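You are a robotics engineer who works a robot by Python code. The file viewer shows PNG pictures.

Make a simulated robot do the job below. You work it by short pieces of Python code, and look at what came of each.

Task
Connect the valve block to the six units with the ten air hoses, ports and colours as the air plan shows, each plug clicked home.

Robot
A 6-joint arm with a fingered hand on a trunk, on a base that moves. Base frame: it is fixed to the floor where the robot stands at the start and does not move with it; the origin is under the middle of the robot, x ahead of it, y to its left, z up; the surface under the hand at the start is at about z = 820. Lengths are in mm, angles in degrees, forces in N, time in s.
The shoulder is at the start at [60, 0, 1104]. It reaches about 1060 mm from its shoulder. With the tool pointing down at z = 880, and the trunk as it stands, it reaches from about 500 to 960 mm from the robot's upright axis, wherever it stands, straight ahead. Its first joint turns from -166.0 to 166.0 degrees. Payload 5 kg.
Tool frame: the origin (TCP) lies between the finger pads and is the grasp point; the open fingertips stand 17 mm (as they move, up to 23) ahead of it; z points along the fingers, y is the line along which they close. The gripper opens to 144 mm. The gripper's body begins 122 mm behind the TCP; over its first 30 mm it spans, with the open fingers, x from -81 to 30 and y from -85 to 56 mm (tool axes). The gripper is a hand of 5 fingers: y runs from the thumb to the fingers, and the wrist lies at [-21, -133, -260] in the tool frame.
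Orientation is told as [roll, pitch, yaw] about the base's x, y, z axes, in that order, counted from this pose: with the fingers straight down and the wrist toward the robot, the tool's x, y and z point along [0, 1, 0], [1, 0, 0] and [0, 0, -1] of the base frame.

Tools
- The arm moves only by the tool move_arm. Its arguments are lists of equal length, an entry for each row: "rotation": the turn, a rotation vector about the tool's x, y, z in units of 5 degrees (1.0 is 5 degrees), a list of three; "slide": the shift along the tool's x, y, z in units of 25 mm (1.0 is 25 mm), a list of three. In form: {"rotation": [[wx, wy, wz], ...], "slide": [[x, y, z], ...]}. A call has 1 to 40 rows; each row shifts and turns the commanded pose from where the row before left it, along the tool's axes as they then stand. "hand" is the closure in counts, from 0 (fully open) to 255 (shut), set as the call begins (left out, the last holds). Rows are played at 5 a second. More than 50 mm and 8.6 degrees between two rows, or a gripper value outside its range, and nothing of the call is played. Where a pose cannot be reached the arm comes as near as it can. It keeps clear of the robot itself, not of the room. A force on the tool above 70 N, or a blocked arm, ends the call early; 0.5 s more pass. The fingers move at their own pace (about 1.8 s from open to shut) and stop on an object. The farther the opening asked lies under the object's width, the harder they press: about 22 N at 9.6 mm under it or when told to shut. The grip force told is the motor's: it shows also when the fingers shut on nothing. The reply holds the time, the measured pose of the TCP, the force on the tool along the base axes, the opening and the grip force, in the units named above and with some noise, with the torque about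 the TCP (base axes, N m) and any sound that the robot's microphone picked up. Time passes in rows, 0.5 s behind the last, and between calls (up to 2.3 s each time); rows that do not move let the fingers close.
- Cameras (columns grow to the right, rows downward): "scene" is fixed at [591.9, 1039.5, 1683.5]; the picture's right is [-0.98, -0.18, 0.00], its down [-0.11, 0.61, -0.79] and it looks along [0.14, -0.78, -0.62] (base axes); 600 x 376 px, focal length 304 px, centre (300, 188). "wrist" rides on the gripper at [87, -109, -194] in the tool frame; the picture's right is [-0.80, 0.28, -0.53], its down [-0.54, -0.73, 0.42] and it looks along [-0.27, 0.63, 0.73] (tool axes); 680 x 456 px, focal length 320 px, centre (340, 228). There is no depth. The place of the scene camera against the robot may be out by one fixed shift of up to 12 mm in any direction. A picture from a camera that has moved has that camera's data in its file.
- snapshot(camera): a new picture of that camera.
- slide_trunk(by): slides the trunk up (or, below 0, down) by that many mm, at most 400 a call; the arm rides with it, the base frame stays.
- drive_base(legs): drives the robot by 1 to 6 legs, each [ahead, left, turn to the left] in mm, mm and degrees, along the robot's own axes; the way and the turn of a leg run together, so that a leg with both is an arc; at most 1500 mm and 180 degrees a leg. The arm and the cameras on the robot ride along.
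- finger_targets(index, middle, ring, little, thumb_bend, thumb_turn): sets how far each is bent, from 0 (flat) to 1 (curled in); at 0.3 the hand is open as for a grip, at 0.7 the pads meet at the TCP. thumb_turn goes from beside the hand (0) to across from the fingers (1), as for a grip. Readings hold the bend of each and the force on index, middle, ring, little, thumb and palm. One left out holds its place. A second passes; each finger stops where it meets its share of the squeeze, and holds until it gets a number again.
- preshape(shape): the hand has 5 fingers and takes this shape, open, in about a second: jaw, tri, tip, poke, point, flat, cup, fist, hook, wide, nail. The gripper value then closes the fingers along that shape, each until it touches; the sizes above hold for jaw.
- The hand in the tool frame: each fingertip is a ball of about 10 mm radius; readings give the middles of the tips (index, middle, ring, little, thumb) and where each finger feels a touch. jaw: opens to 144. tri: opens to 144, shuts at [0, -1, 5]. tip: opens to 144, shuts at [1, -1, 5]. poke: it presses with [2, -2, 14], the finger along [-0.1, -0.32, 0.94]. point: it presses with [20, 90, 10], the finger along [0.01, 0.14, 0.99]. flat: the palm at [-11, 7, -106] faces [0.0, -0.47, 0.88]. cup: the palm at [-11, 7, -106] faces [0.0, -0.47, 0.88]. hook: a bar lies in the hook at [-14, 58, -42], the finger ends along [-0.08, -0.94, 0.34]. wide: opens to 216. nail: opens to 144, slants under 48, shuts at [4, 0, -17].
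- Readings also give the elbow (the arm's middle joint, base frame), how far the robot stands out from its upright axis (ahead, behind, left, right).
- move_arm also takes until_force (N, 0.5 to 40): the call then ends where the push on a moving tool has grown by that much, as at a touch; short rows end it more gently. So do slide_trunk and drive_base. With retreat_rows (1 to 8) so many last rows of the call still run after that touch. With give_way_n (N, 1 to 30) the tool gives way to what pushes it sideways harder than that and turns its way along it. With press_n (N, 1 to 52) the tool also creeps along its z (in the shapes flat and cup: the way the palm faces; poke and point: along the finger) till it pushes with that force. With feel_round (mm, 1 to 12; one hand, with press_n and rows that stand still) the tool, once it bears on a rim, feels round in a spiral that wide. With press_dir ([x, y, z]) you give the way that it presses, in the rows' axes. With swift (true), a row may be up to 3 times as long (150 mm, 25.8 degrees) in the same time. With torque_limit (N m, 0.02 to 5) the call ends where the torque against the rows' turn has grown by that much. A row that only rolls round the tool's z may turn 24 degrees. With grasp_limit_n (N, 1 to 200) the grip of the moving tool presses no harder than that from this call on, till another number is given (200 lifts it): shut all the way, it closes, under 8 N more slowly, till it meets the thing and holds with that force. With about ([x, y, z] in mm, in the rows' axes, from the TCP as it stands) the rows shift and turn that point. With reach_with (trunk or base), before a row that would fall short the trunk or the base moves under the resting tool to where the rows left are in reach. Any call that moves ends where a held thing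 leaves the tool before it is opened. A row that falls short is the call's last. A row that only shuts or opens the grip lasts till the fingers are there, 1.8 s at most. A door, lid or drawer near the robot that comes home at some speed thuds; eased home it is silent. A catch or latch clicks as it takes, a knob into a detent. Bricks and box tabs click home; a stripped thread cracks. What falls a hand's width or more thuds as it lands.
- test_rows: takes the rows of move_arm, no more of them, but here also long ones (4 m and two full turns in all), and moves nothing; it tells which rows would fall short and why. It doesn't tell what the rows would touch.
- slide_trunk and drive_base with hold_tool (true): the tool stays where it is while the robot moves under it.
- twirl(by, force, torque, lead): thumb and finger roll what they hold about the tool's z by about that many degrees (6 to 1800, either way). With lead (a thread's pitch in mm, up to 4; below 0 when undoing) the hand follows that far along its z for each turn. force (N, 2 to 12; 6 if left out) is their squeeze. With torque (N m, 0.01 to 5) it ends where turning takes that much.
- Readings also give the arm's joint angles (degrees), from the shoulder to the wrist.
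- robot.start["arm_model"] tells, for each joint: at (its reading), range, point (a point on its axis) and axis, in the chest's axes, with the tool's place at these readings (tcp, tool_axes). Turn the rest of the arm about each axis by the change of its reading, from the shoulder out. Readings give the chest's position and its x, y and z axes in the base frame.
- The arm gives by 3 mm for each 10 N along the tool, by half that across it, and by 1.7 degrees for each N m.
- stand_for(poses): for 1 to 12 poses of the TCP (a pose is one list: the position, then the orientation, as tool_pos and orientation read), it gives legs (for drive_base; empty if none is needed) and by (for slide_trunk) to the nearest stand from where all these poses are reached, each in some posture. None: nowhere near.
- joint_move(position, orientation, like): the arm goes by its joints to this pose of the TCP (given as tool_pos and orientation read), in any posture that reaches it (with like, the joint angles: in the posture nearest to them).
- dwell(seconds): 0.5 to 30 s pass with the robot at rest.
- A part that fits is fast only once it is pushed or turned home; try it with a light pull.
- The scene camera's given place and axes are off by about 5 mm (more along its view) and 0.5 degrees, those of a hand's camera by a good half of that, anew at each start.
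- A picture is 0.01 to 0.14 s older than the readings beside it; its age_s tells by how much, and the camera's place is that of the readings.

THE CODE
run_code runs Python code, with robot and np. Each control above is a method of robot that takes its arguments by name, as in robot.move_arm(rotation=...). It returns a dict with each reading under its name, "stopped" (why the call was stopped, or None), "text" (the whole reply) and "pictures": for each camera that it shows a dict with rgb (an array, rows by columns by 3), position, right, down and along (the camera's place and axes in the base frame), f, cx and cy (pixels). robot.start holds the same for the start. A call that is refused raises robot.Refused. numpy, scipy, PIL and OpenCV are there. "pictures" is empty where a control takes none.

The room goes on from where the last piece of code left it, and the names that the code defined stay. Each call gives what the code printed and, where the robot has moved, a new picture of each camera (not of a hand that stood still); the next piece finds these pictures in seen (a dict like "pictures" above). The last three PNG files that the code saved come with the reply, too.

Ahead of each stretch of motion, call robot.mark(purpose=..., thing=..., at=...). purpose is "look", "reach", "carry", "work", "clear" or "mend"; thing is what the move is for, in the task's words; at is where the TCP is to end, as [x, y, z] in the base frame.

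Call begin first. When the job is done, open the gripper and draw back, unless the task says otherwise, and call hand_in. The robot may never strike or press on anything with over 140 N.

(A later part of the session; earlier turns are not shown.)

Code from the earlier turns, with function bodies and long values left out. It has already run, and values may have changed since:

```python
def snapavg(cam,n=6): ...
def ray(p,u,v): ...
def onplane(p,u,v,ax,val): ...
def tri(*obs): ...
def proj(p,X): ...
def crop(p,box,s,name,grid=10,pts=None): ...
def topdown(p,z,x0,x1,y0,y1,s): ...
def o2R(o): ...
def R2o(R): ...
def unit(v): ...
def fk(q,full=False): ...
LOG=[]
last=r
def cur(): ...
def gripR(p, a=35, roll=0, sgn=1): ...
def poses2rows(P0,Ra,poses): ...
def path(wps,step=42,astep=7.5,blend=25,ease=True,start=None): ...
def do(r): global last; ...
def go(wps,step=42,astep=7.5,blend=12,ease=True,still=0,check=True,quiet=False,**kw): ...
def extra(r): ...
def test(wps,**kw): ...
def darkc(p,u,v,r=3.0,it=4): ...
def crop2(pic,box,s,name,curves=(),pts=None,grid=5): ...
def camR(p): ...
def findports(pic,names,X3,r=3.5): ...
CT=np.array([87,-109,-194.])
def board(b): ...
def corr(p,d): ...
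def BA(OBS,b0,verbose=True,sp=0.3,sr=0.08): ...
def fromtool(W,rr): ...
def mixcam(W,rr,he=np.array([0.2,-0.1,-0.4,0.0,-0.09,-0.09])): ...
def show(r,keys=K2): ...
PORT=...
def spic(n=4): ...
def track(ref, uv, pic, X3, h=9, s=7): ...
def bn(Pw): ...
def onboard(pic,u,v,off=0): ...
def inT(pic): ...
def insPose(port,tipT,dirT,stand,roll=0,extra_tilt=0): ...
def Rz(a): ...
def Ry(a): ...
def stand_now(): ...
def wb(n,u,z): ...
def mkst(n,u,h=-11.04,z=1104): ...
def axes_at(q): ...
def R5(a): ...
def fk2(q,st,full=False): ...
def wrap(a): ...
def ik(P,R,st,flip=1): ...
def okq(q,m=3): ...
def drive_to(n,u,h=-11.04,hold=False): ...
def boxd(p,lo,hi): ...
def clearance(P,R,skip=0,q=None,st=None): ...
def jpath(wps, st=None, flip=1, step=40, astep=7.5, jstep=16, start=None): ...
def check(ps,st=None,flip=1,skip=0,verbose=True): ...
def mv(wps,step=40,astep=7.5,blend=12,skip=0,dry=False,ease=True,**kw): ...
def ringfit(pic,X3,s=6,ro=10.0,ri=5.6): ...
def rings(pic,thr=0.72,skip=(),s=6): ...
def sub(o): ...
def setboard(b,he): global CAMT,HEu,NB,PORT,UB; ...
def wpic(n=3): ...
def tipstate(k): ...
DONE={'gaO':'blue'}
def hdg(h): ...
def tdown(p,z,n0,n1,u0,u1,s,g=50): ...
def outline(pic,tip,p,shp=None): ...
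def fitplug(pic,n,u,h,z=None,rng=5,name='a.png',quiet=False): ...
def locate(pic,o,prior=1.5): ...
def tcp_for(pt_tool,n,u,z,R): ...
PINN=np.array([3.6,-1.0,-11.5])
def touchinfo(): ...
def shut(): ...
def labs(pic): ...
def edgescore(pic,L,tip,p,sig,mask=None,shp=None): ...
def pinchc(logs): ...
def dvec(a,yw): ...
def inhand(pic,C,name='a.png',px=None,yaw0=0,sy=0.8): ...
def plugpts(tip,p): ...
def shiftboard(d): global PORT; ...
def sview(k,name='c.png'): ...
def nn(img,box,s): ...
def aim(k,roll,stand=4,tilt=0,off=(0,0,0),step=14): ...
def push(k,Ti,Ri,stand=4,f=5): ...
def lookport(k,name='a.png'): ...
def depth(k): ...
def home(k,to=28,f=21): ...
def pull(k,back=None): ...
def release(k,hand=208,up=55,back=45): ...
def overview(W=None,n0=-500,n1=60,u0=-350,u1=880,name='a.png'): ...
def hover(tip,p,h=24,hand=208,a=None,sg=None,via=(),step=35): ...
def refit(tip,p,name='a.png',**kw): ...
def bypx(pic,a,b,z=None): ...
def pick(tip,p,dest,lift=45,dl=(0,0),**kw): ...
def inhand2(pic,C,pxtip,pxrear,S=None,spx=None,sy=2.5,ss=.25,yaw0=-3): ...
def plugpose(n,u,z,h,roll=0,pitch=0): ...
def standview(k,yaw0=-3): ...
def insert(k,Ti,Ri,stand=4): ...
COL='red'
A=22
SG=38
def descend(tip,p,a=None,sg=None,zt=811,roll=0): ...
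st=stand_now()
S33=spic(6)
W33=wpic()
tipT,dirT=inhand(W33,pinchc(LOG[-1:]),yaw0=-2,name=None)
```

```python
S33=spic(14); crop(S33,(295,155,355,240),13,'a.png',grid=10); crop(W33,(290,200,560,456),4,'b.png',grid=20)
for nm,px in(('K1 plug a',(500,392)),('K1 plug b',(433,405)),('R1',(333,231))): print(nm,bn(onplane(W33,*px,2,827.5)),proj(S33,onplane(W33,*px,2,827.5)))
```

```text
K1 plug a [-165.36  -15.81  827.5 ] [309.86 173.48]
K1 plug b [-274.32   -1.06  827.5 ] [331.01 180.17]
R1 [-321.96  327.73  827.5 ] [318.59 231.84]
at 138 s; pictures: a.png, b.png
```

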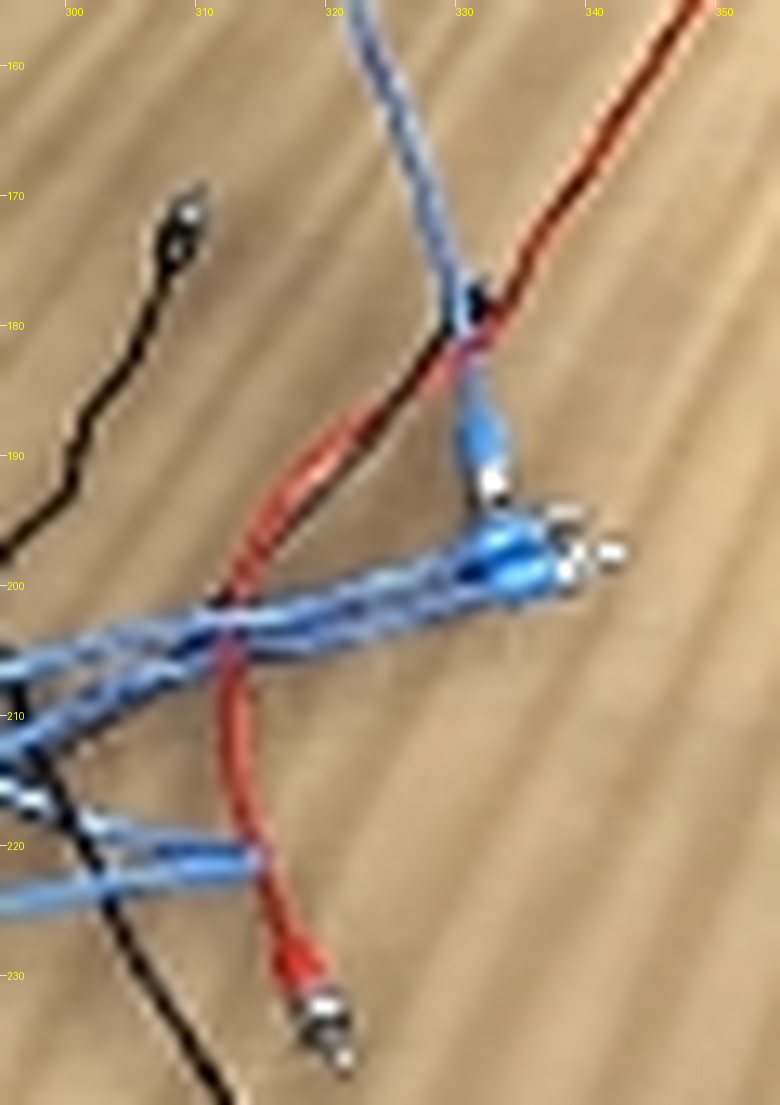

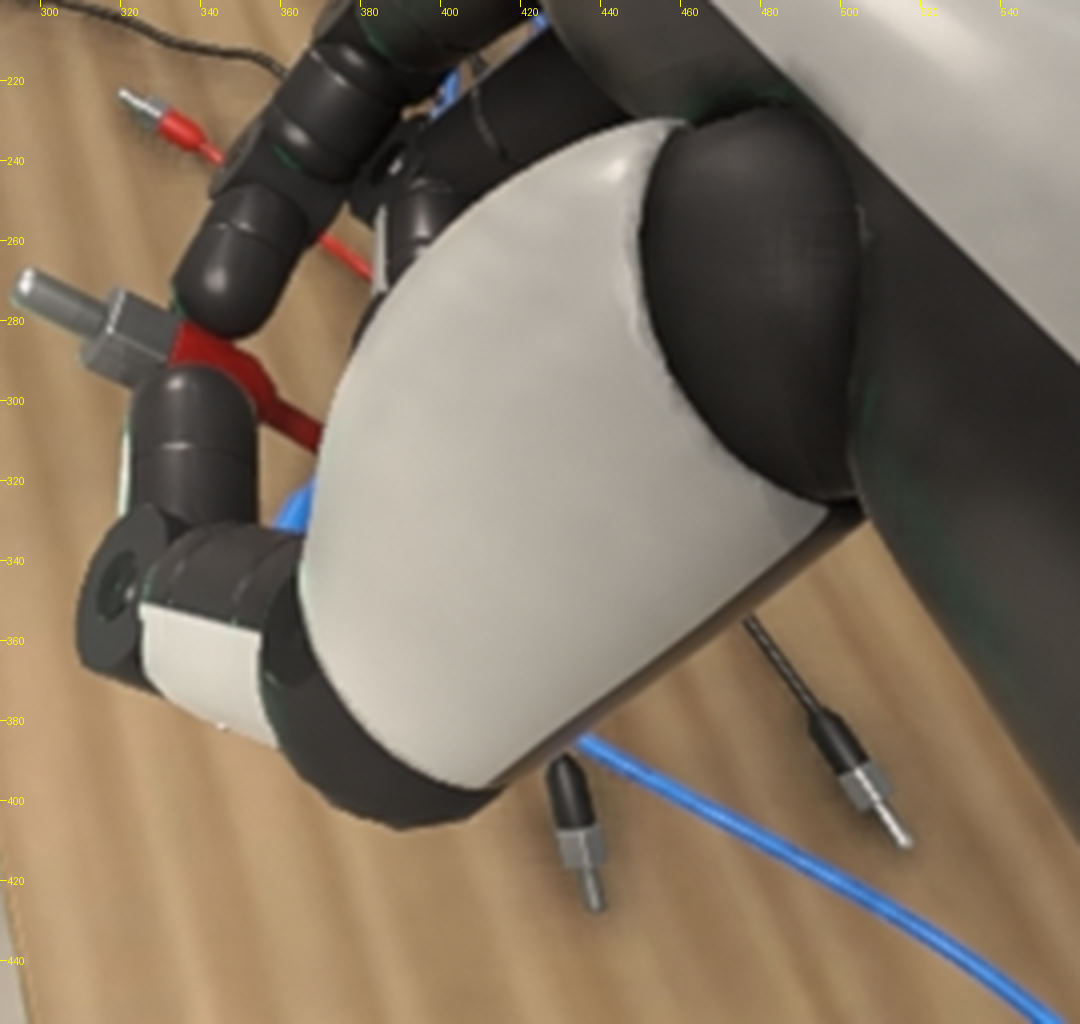

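```python
st=stand_now()
for h,roll,pit in((100,0,25),(110,0,30),(90,0,30),(110,20,30)):
    print(h,roll,pit,ik(*plugpose(-380,70,1390,h,roll,pit),st))
r=mv([plugpose(-410,50,1250,120,5,18)+('o',),plugpose(-380,70,1400,100,10,28)+('o',)],step=28,astep=6)
S33=spic(8); crop(S33,(225,20,425,290),4.4,'a.png'); W33=wpic(); tipT,dirT=inhand(W33,pinchc(LOG[-1:]),yaw0=0,name=None)
```

```text
100 0 25 [  59.37   21.02    0.     50.82   -9.78  147.   -100.59]
110 0 30 None
90 0 30 [ 61.71  16.15   0.    59.61   0.62 135.55 -86.09]
110 20 30 None
Traceback (most recent call last):
  File "code70", line 5, in <module>
    r=mv([plugpose(-410,50,1250,120,5,18)+('o',),plugpose(-380,70,1400,100,10,28)+('o',)],step=28,astep=6)
  File "code32", line 43, in mv
    d=jpath(wps); ps=path(d,step,astep,blend,ease); ok=check(ps,skip=skip)
  File "code32", line 27, in jpath
    qa,qb=ik(P,R,st,flip),ik(Pn,Rn,st,flip); assert qb is not None,'out of reach'
                                                    ^^^^^^^^^^^^^^
AssertionError: out of reach
at 138 s; pictures: none, as the robot has not moved
```

```python
r=mv([plugpose(-390,80,1400,80,0,30)+('o',)],step=26,astep=6)
S33=spic(8); crop(S33,(225,20,425,290),4.4,'a.png'); W33=wpic(); tipT,dirT=inhand(W33,pinchc(LOG[-1:]),yaw0=0,name=None)
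```

```text
CHECK True 13 rows; qmin [  54.    8.    0.   69.  -22.  124. -148.] qmax [ 64.  26.   0.  79.   7. 137. -74.] dq 7.0 clear (np.float64(300.6), ('table', 1)) row 0
clock: 141.3 | tool_pos: [546.6, 23.5, 1384.1] | orientation: [35.8, 0.0, -20.9] | force: [0.1, 0.2, -3.0] | wrist_torque: [0.15, -0.08, 0.01] | grip_width: 7.4 | gripper_force: 22.0 | finger forces: [20.0, 0.0, 0.0, 0.1, 19.9, 0.0] | fingertips: [[6.4, 13.0, -15.8], [-12.0, -2.5, -82.8], [-35.8, -5.8, -93.1], [-51.9, -7.6, -101.3], [4.0, -16.3, -18.1]] | touch: [[1.9, 6.0, -10.3], None, None, None, [2.3, -8.7, -10.2]]
in hand: tip [37.6 -1.4 -3.6] station,angle,yaw,dy,dz [36.2 10.4  0.  -0.1  0.1] C [  2.1  -1.3 -10.2] score 11.18 px [294.  271.2] [358.4 303. ]
at 141 s; pictures: scene, wrist, a.png
```

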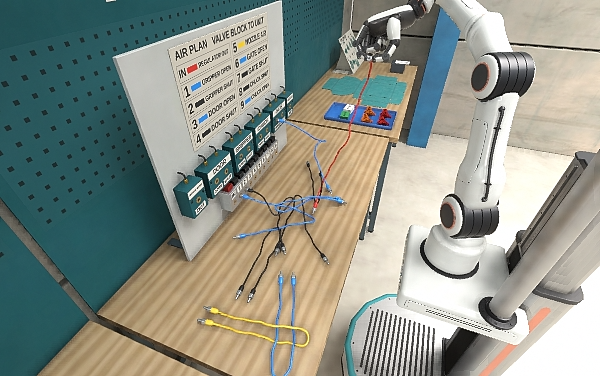

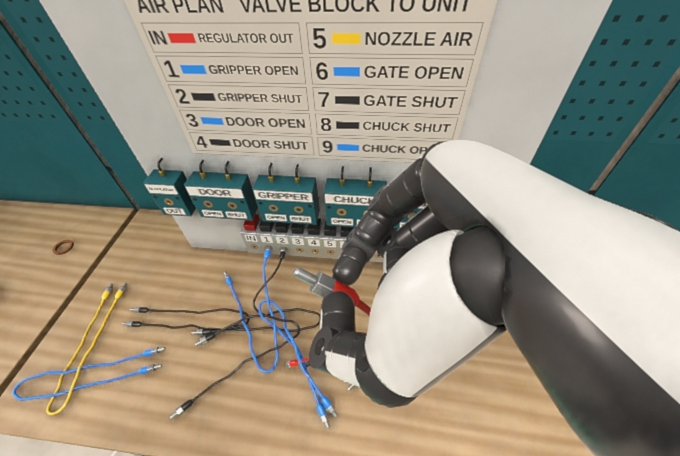

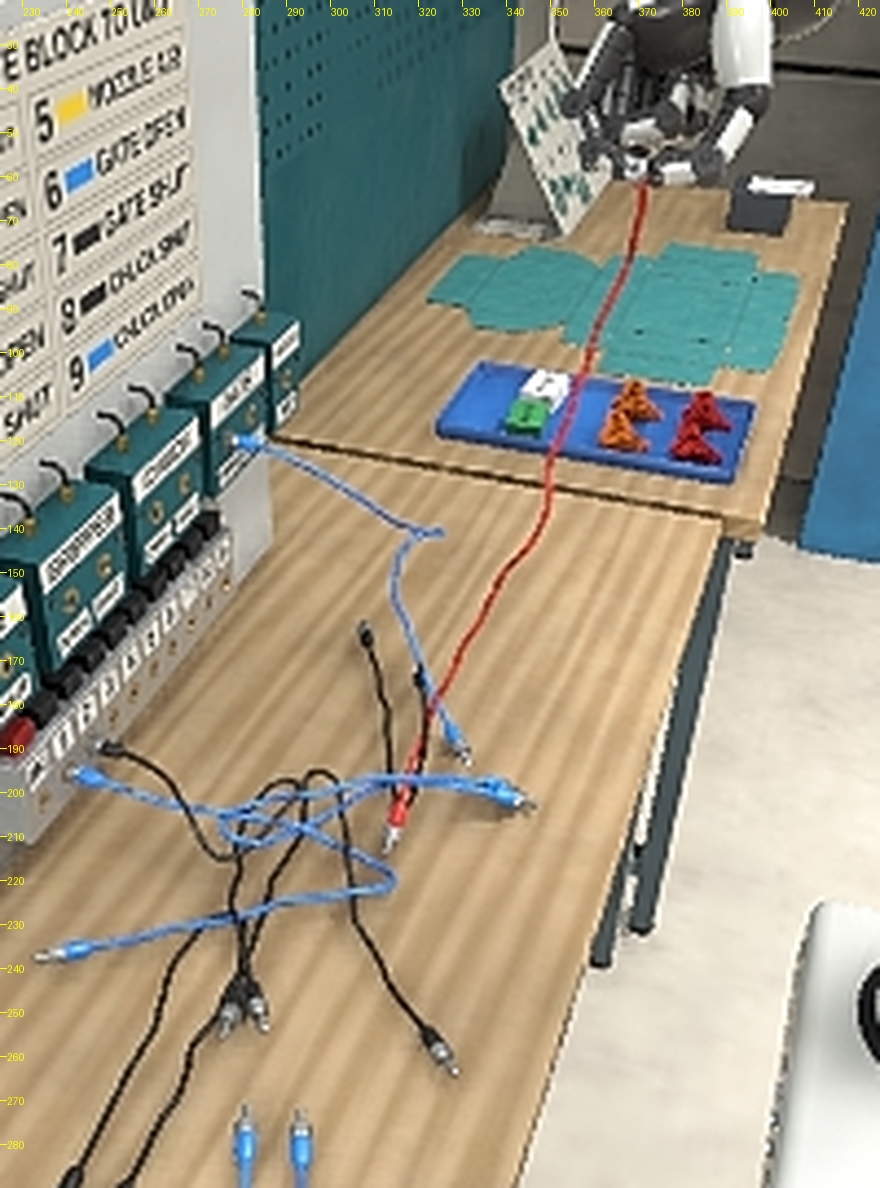

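```python
S33=spic(16); W33=wpic(10); crop(S33,(270,155,350,230),13,'a.png',grid=10); crop(W33,(180,240,380,440),6,'b.png',grid=20)
a=tri((S33,230+0,0),(W33,0,0)) if 0 else None
print('red tip',tri((S33,313.2,213.5),(W33,286,363))); x=tri((S33,313.2,213.5),(W33,286,363))[0]; print(bn(x))
```

```text
red tip (array([694.83, 154.39, 827.9 ]), [2.0, 2.0])
[-268.12  239.51  827.9 ]
at 141 s; pictures: a.png, b.png
```

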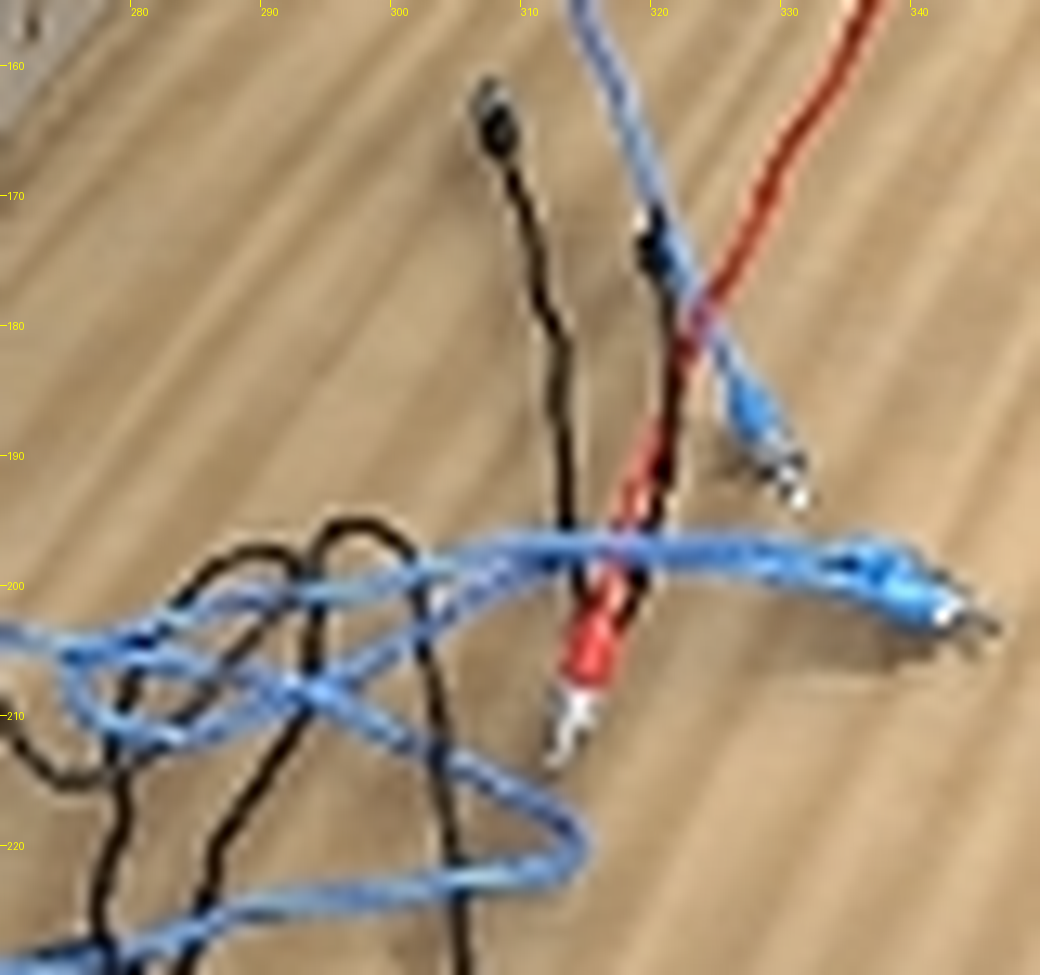

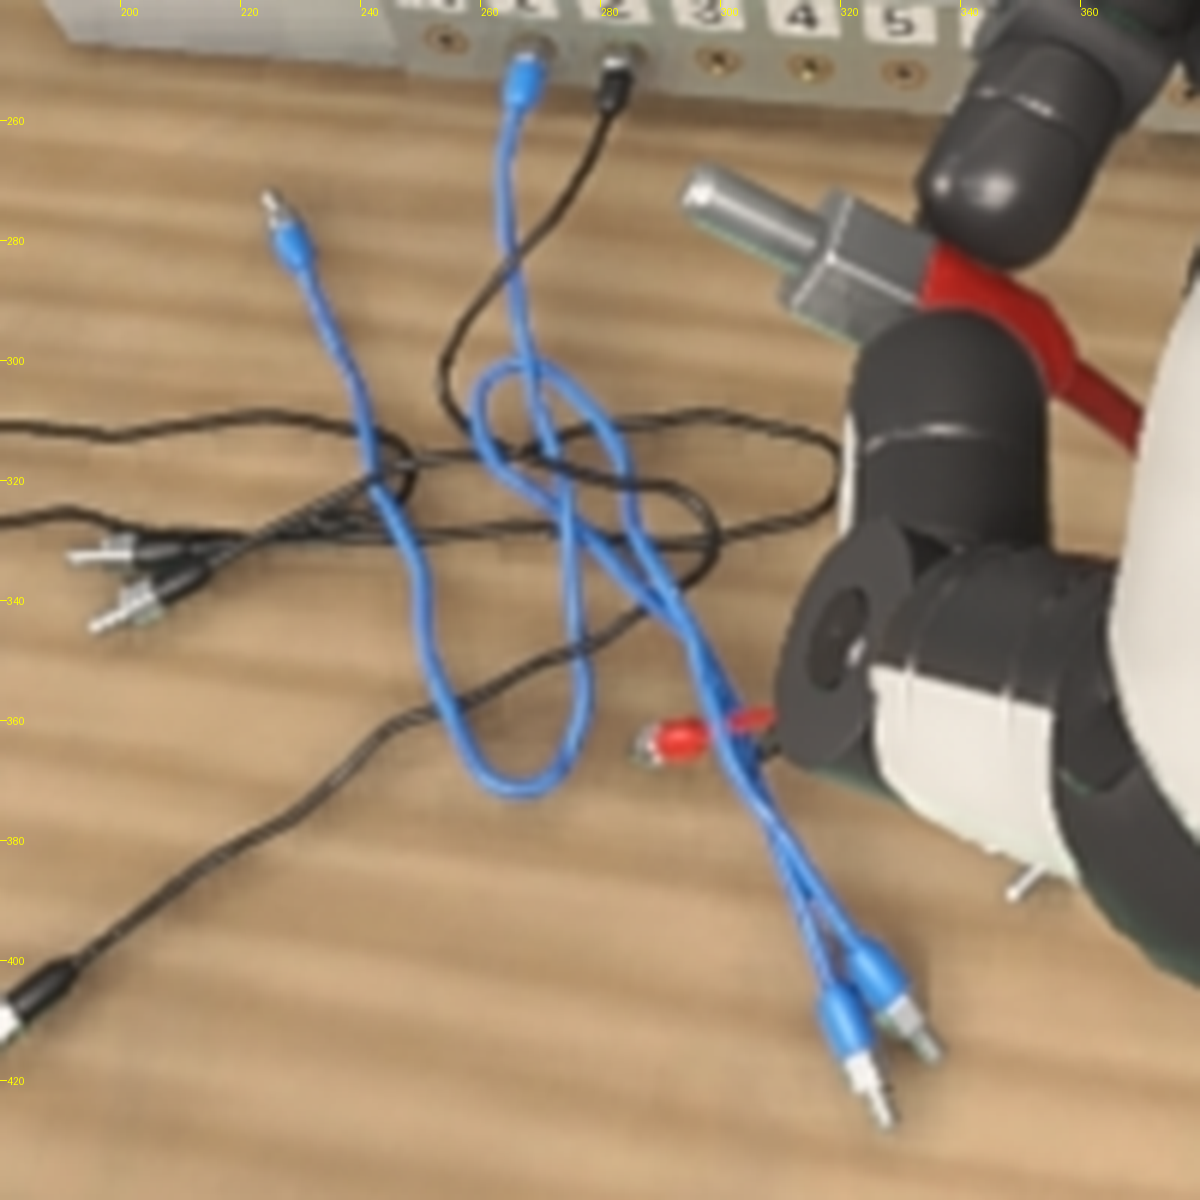

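```python
r=mv([plugpose(-400,70,1530,72,0,34)+('o',)],step=20,astep=6,still=2)
S33=spic(10); crop(S33,(245,70,405,250),6,'a.png'); W33=wpic(); tipT,dirT=inhand(W33,pinchc(LOG[-1:]),yaw0=0,name=None)
```

```text
CHECK True 8 rows; qmin [ 64.   9.   0.  38.   5. 126. -74.] qmax [ 68.  19.   0.  67.   7. 144. -61.] dq 6.0 clear (np.float64(383.1), ('board', 4)) row 0
clock: 143.4 | tool_pos: [538.9, 24.1, 1514.9] | orientation: [44.2, -0.2, -28.7] | force: [-0.2, 0.5, -2.7] | mean force: [0.83, 0.55, -1.69] | wrist_torque: [0.07, -0.05, 0.03] | grip_width: 7.3 | gripper_force: 22.3 | finger forces: [20.2, 0.0, 0.0, 0.0, 20.3, 0.0] | fingertips: [[6.4, 13.0, -15.8], [-12.0, -2.5, -82.8], [-35.8, -5.8, -93.1], [-51.9, -7.6, -101.3], [4.0, -16.3, -18.1]] | touch: [[2.5, 5.6, -10.8], None, None, None, [2.3, -8.2, -10.2]]
in hand: tip [ 41.6  -1.3 -22. ] station,angle,yaw,dy,dz [ 40.9 -16.4   0.1  -0.    0.1] C [  2.4  -1.3 -10.5] score 8.41 px [301.2 258.6] [348.5 301.2]
at 145 s; pictures: scene, wrist, a.png
```

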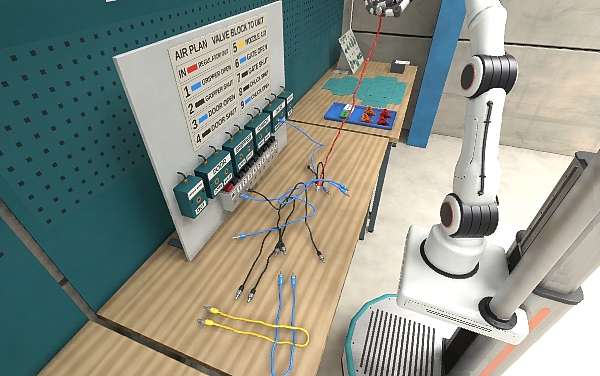

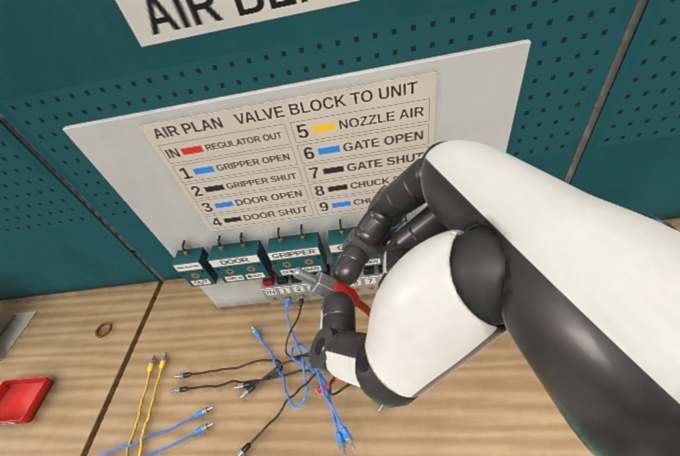

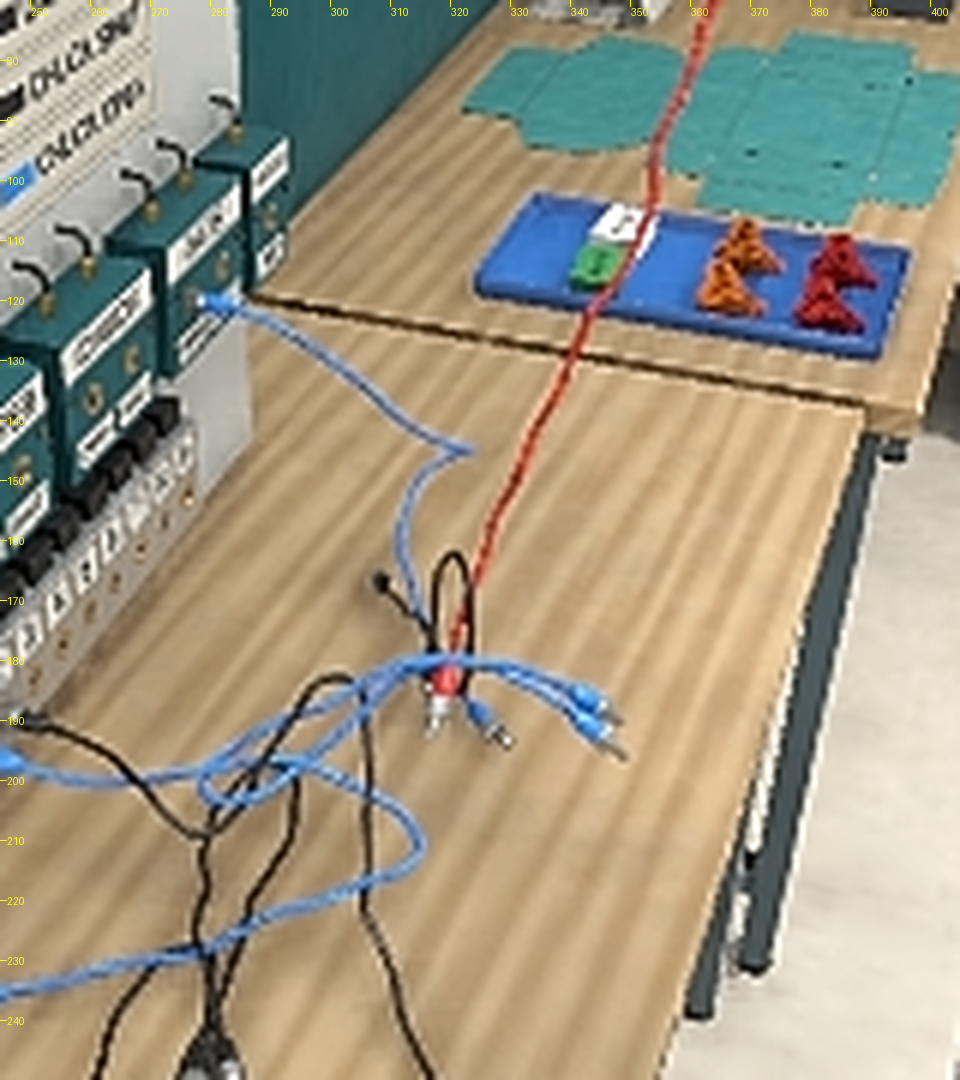

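```python
robot.mark(purpose='mend',thing='red hose caught in the pile',at=(cur()[0]+[0,0,70]).round().tolist())
r=do(robot.slide_trunk(by=70,until_force=5)); show(r); print(extra(r),r['trunk travel left (down, up)'])
S33=spic(12); crop(S33,(255,120,365,240),9,'a.png'); W33=wpic(6); crop(W33,(230,230,420,456),5,'b.png',grid=20)
```

```text
clock: 149.9 | tool_pos: [536.7, 22.8, 1582.9] | orientation: [44.2, -0.2, -28.7] | force: [-0.2, 0.1, -0.9] | wrist_torque: [0.02, -0.01, 0.0] | grip_width: 5.6 | gripper_force: 21.9 | finger forces: [18.6, 0.0, 0.1, 0.1, 20.3, 0.0] | fingertips: [[5.6, 13.0, -15.1], [-12.0, -2.5, -82.8], [-35.8, -5.8, -93.1], [-51.9, -7.6, -101.3], [3.7, -14.7, -18.1]] | touch: [[3.0, 5.6, -9.2], None, None, None, [2.0, -8.9, -9.3]]
heard: thud, thud [-583.0, 7.0]
at 161 s; pictures: scene, wrist, a.png, b.png
```

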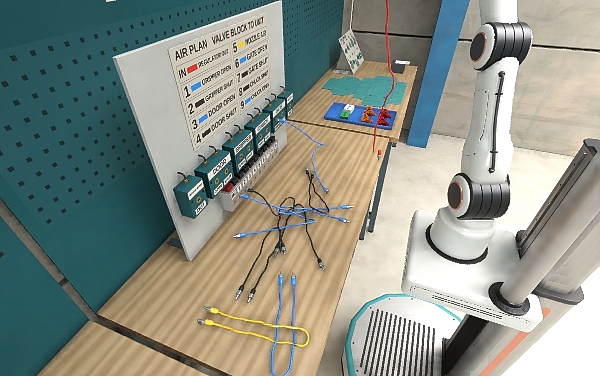

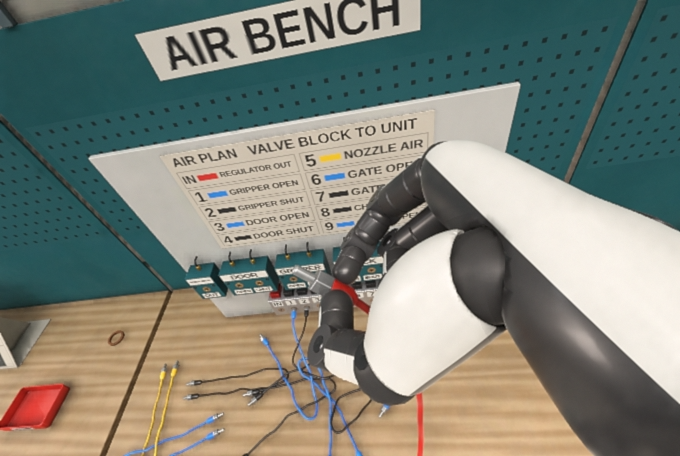

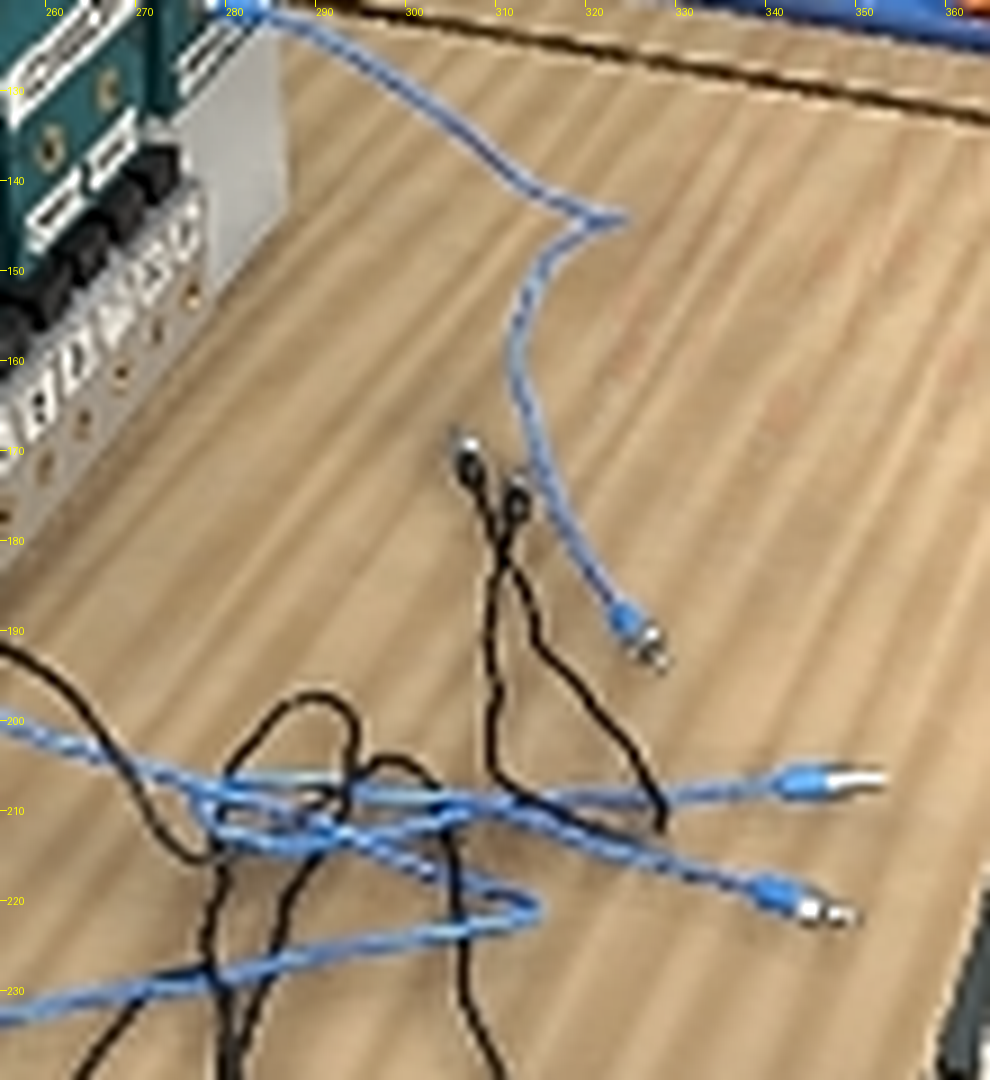

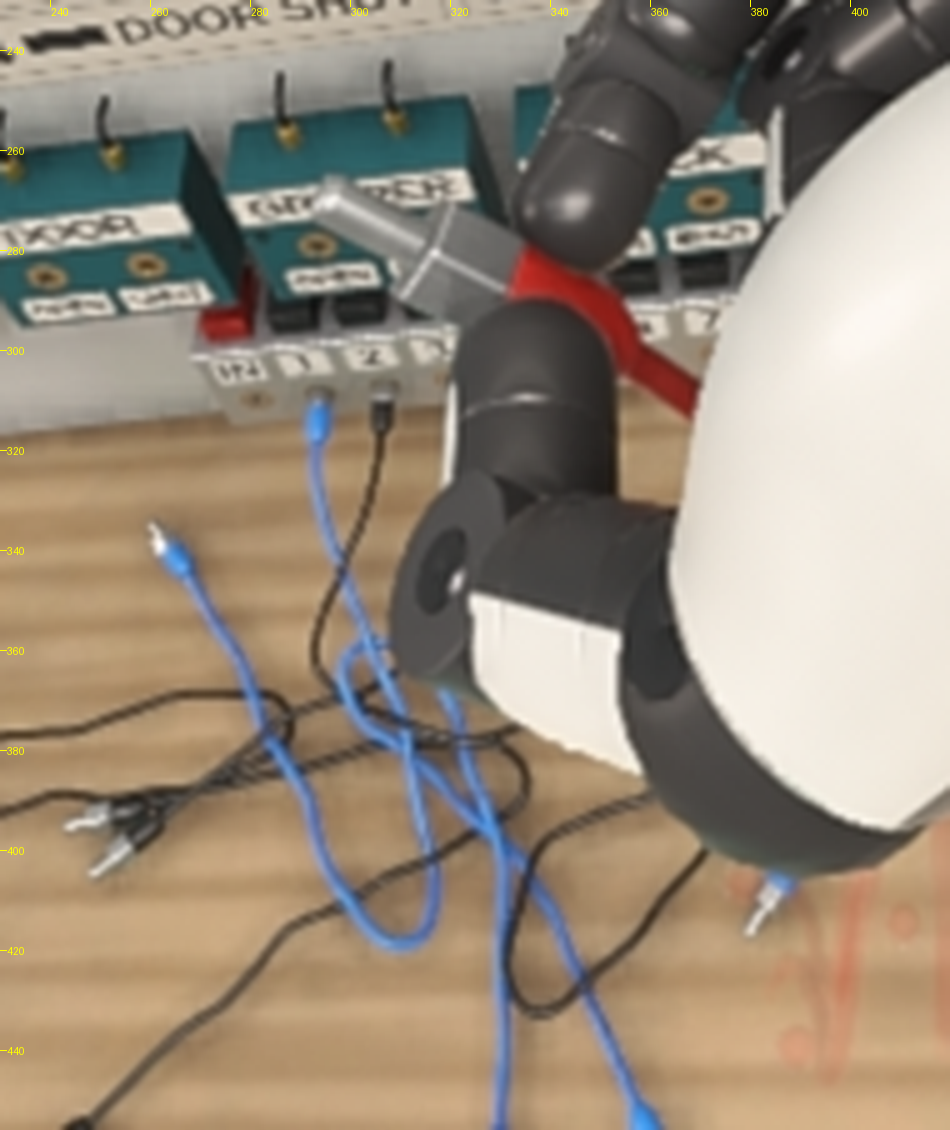

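```python
S34=spic(4); W34=wpic(3)
tipT,dirT=inhand2(W34,pinchc(LOG[-3:]),(294.3,269.5),(356.5,303.0),yaw0=0,sy=1.5)
crop2(inT(W34),(275,245,385,325),8,'a.png',plugpts(tipT,dirT))
tdown(S34,826,-500,260,-350,1000,1.1).save('b.png')
s_=mkst(-810,620,z=stand_now()[0][2]); print(s_)
for pz in((-300,600,1560,40,0,40),(-60,830,1500,20,0,50),(-60,830,1440,20,0,50),(-60,830,1440,30,20,55),(-170,760,1260,20,0,30),(-150,620,1130,10,0,10)):
    P_,R_=plugpose(*pz); q=ik(P_,R_,s_); print(pz,q,clearance(P_,R_,0,q,s_))
for roll in(0,10,20):
    T_,R_=insPose(PORT['reg'],tipT,dirT,-21,roll,0); q=ik(T_,R_,s_); print(roll,q,clearance(T_,R_,2,q,s_),bn(T_+R_@CT))
print('wall',bn(onplane(W34,170,291,2,820)),bn(onplane(W34,60,302,2,820)),'ring',bn(onplane(W34,116,338,2,822)))
```

```text
in hand: tip [38.6 -1.5 -6. ] station,angle,yaw,dy,dz [36.5  6.3 -0.2  0.   0. ] res [-0.  -0.   0.2  0.1 -0.1  0.1  0. ]
(array([ 234.57,  630.37, 1172.4 ]), -11.04)
(-300, 600, 1560, 40, 0, 40) [ 10.86 -28.63   0.    93.83 -14.11  68.68  36.08] (np.float64(331.0), ('board', 2))
(-60, 830, 1500, 20, 0, 50) [-30.77  12.42   0.    68.41 -74.13  73.34 110.32] (np.float64(185.9), ('board', 4))
(-60, 830, 1440, 20, 0, 50) [-30.77  10.5    0.    79.34 -76.43  67.15 121.  ] (np.float64(184.8), ('board', 4))
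(-60, 830, 1440, 30, 20, 55) [-15.3    2.81   0.    88.72 -16.98  31.44  84.92] (np.float64(166.3), ('board', 4))
(-170, 760, 1260, 20, 0, 30) [-28.95  -1.31   0.   108.86 -71.16  66.24 117.78] (np.float64(229.9), ('board', 4))
(-150, 620, 1130, 10, 0, 10) [-13.48  12.84   0.   104.36 -64.82  69.02 103.19] (np.float64(135.4), ('units', 2))
0 [ -5.57  46.08   0.    59.62 -65.55  90.6   81.22] (np.float64(1.5), ('units', 3)) [  48.78  660.25 1262.91]
10 [ -1.84  44.8    0.    59.07 -54.04  87.51  76.46] (np.float64(-4.3), ('board', 17)) [  48.78  625.24 1278.63]
20 [  2.12  44.52   0.    57.97 -42.76  86.11  70.53] (np.float64(-15.8), ('board', 17)) [  48.78  588.03 1288.04]
wall [196.42 891.98 820.  ] [ 205.82 1394.61  820.  ] ring [  12.3  1032.97  822.  ]
at 167 s; pictures: a.png, b.png
```

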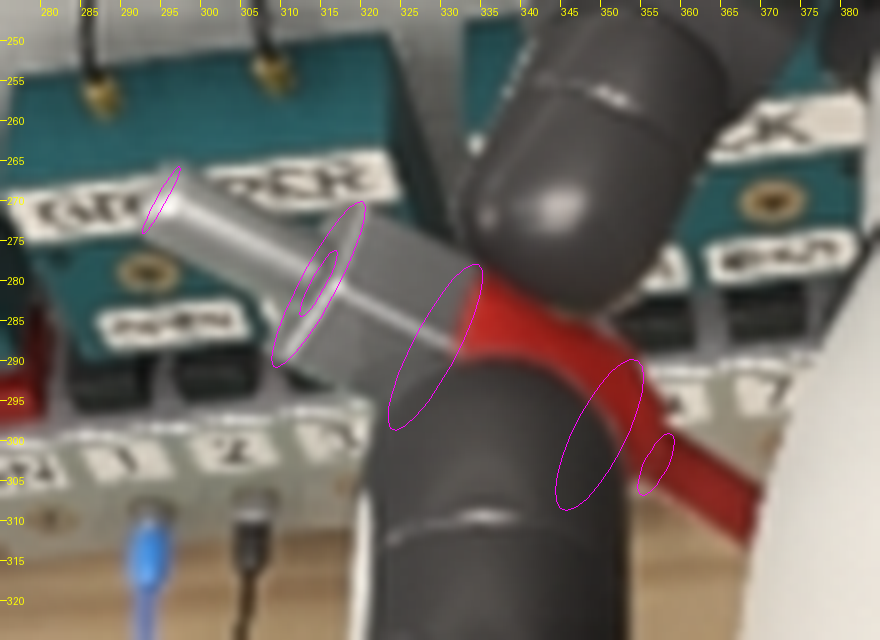

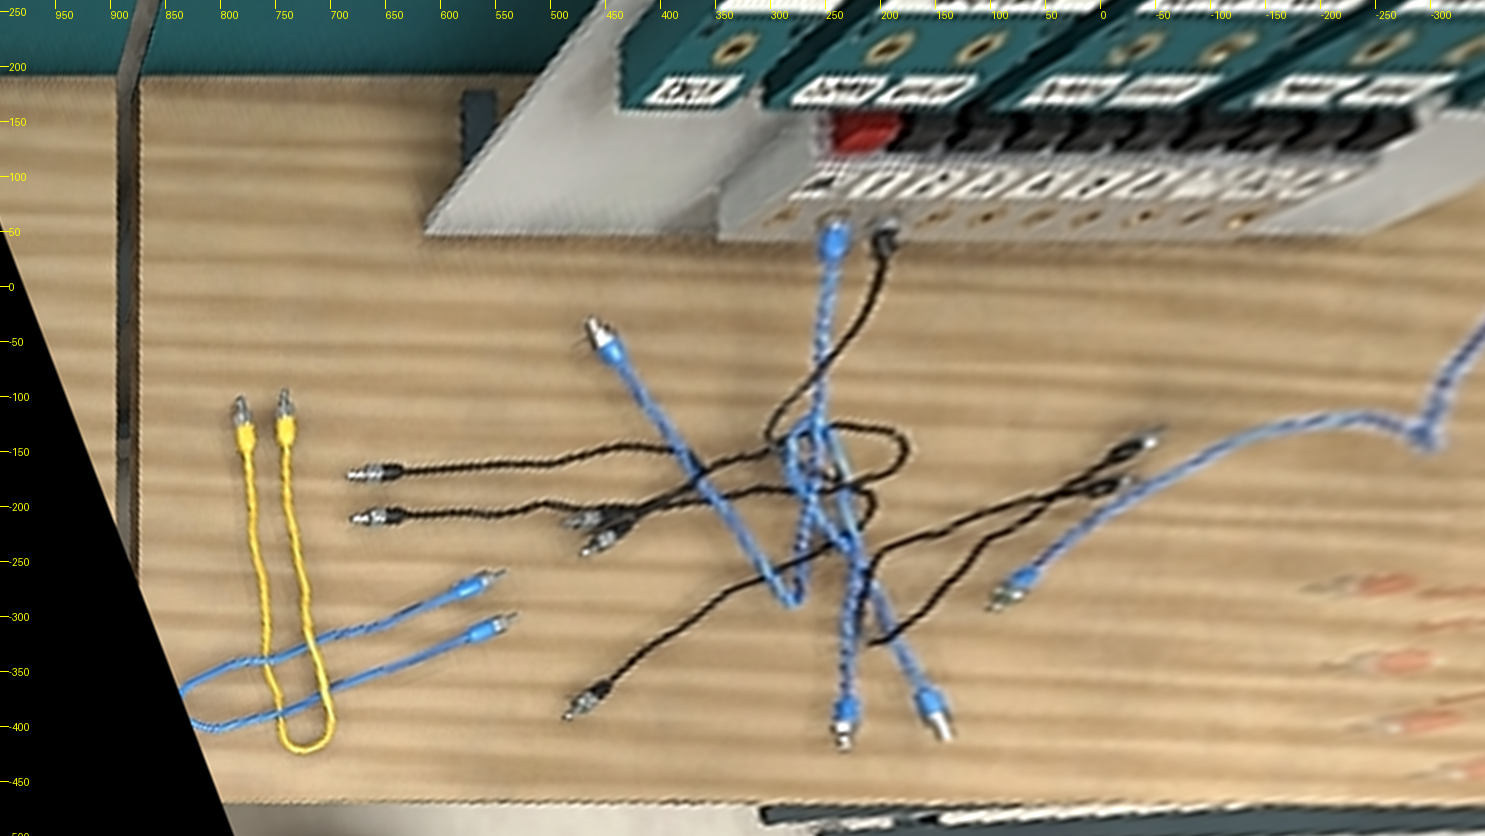

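```python
import inspect
overview()
print(last['text'])
```

```text
clock: 149.9
tool_pos: [536.7, 22.8, 1582.9]
orientation: [44.2, -0.2, -28.7]
force: [-0.2, 0.1, -0.9]
wrist_torque: [0.02, -0.01, 0.0]
grip_width: 5.6
gripper_force: 21.9
shape: nail
bend: [0.74, 1.0, 1.0, 1.0, 0.53, 1.0]
finger forces: [18.6, 0.0, 0.1, 0.1, 20.3, 0.0]
fingertips: [[5.6, 13.0, -15.1], [-12.0, -2.5, -82.8], [-35.8, -5.8, -93.1], [-51.9, -7.6, -101.3], [3.7, -14.7, -18.1]]
touch: [[3.0, 5.6, -9.2], -, -, -, [2.0, -8.9, -9.3]]
joint angles: [68.0, 18.0, 0.0, 38.5, 4.6, 143.5, -61.5]
elbow: [267.6, 232.6, 1493.9]
trunk travel left (down, up): [-583.0, 7.0]
robot x, y, heading: [178.1, 390.5, -11.3]
stands out: [487.0, 319.0, 319.0, 493.0]
chest position: [180.9, 386.9, 1172.4]
chest axes: [[0.9805, -0.1963, -0.0003], [0.1963, 0.9805, 0.0007], [0.0001, -0.0008, 1.0]]
heard: thud, thud
at 173 s; pictures: a.png
```

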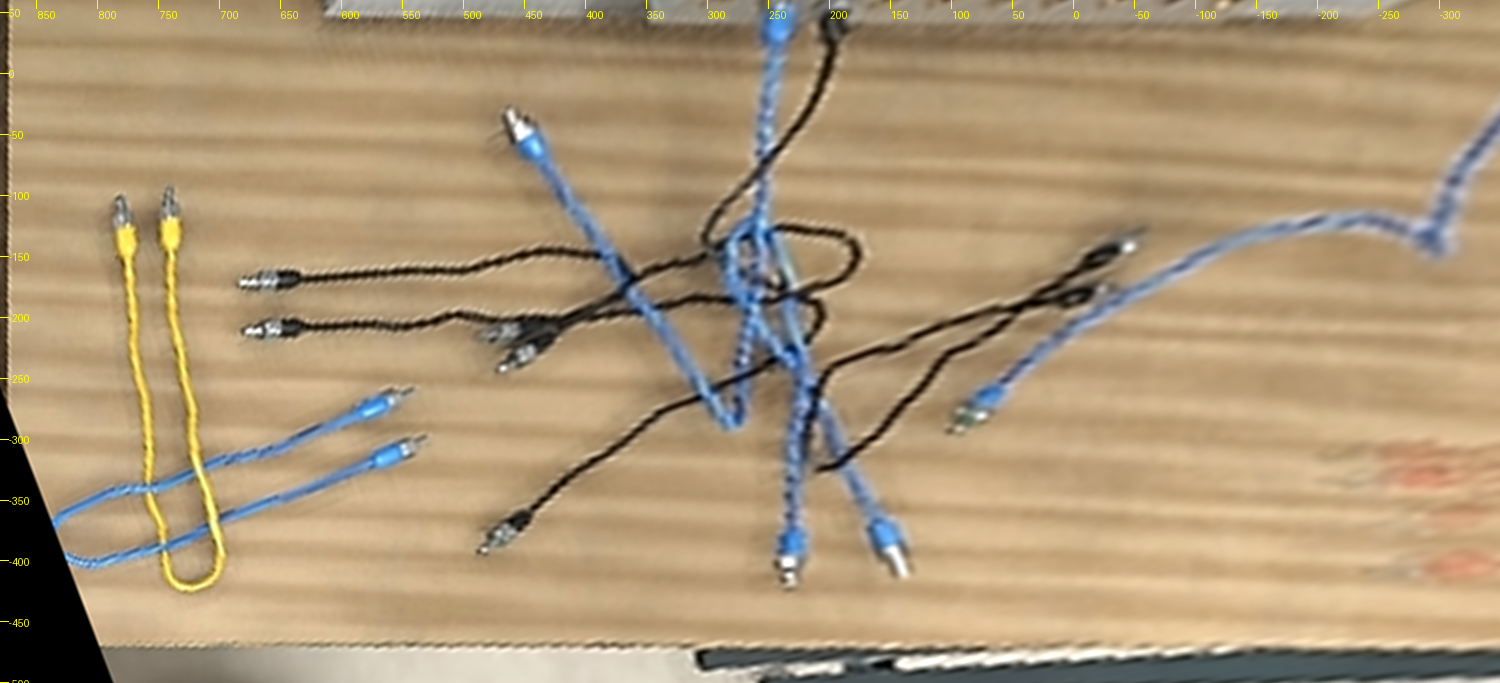

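```python
S=spic(1); crop(S,(0,0,600,376),2.5,'a.png',grid=50)
W=wpic(1); crop(W,(0,0,680,456),2,'b.png',grid=50)
print(tipT,dirT,COL,DONE,A,SG,PINN)
```

```text
[38.58 -1.52 -5.96] [ 0.99 -0.    0.11] red {'gaO': 'blue', 'v1': 'blue', 'v2': 'black'} 22 38 [  3.6  -1.  -11.5]
at 177 s; pictures: a.png, b.png
```

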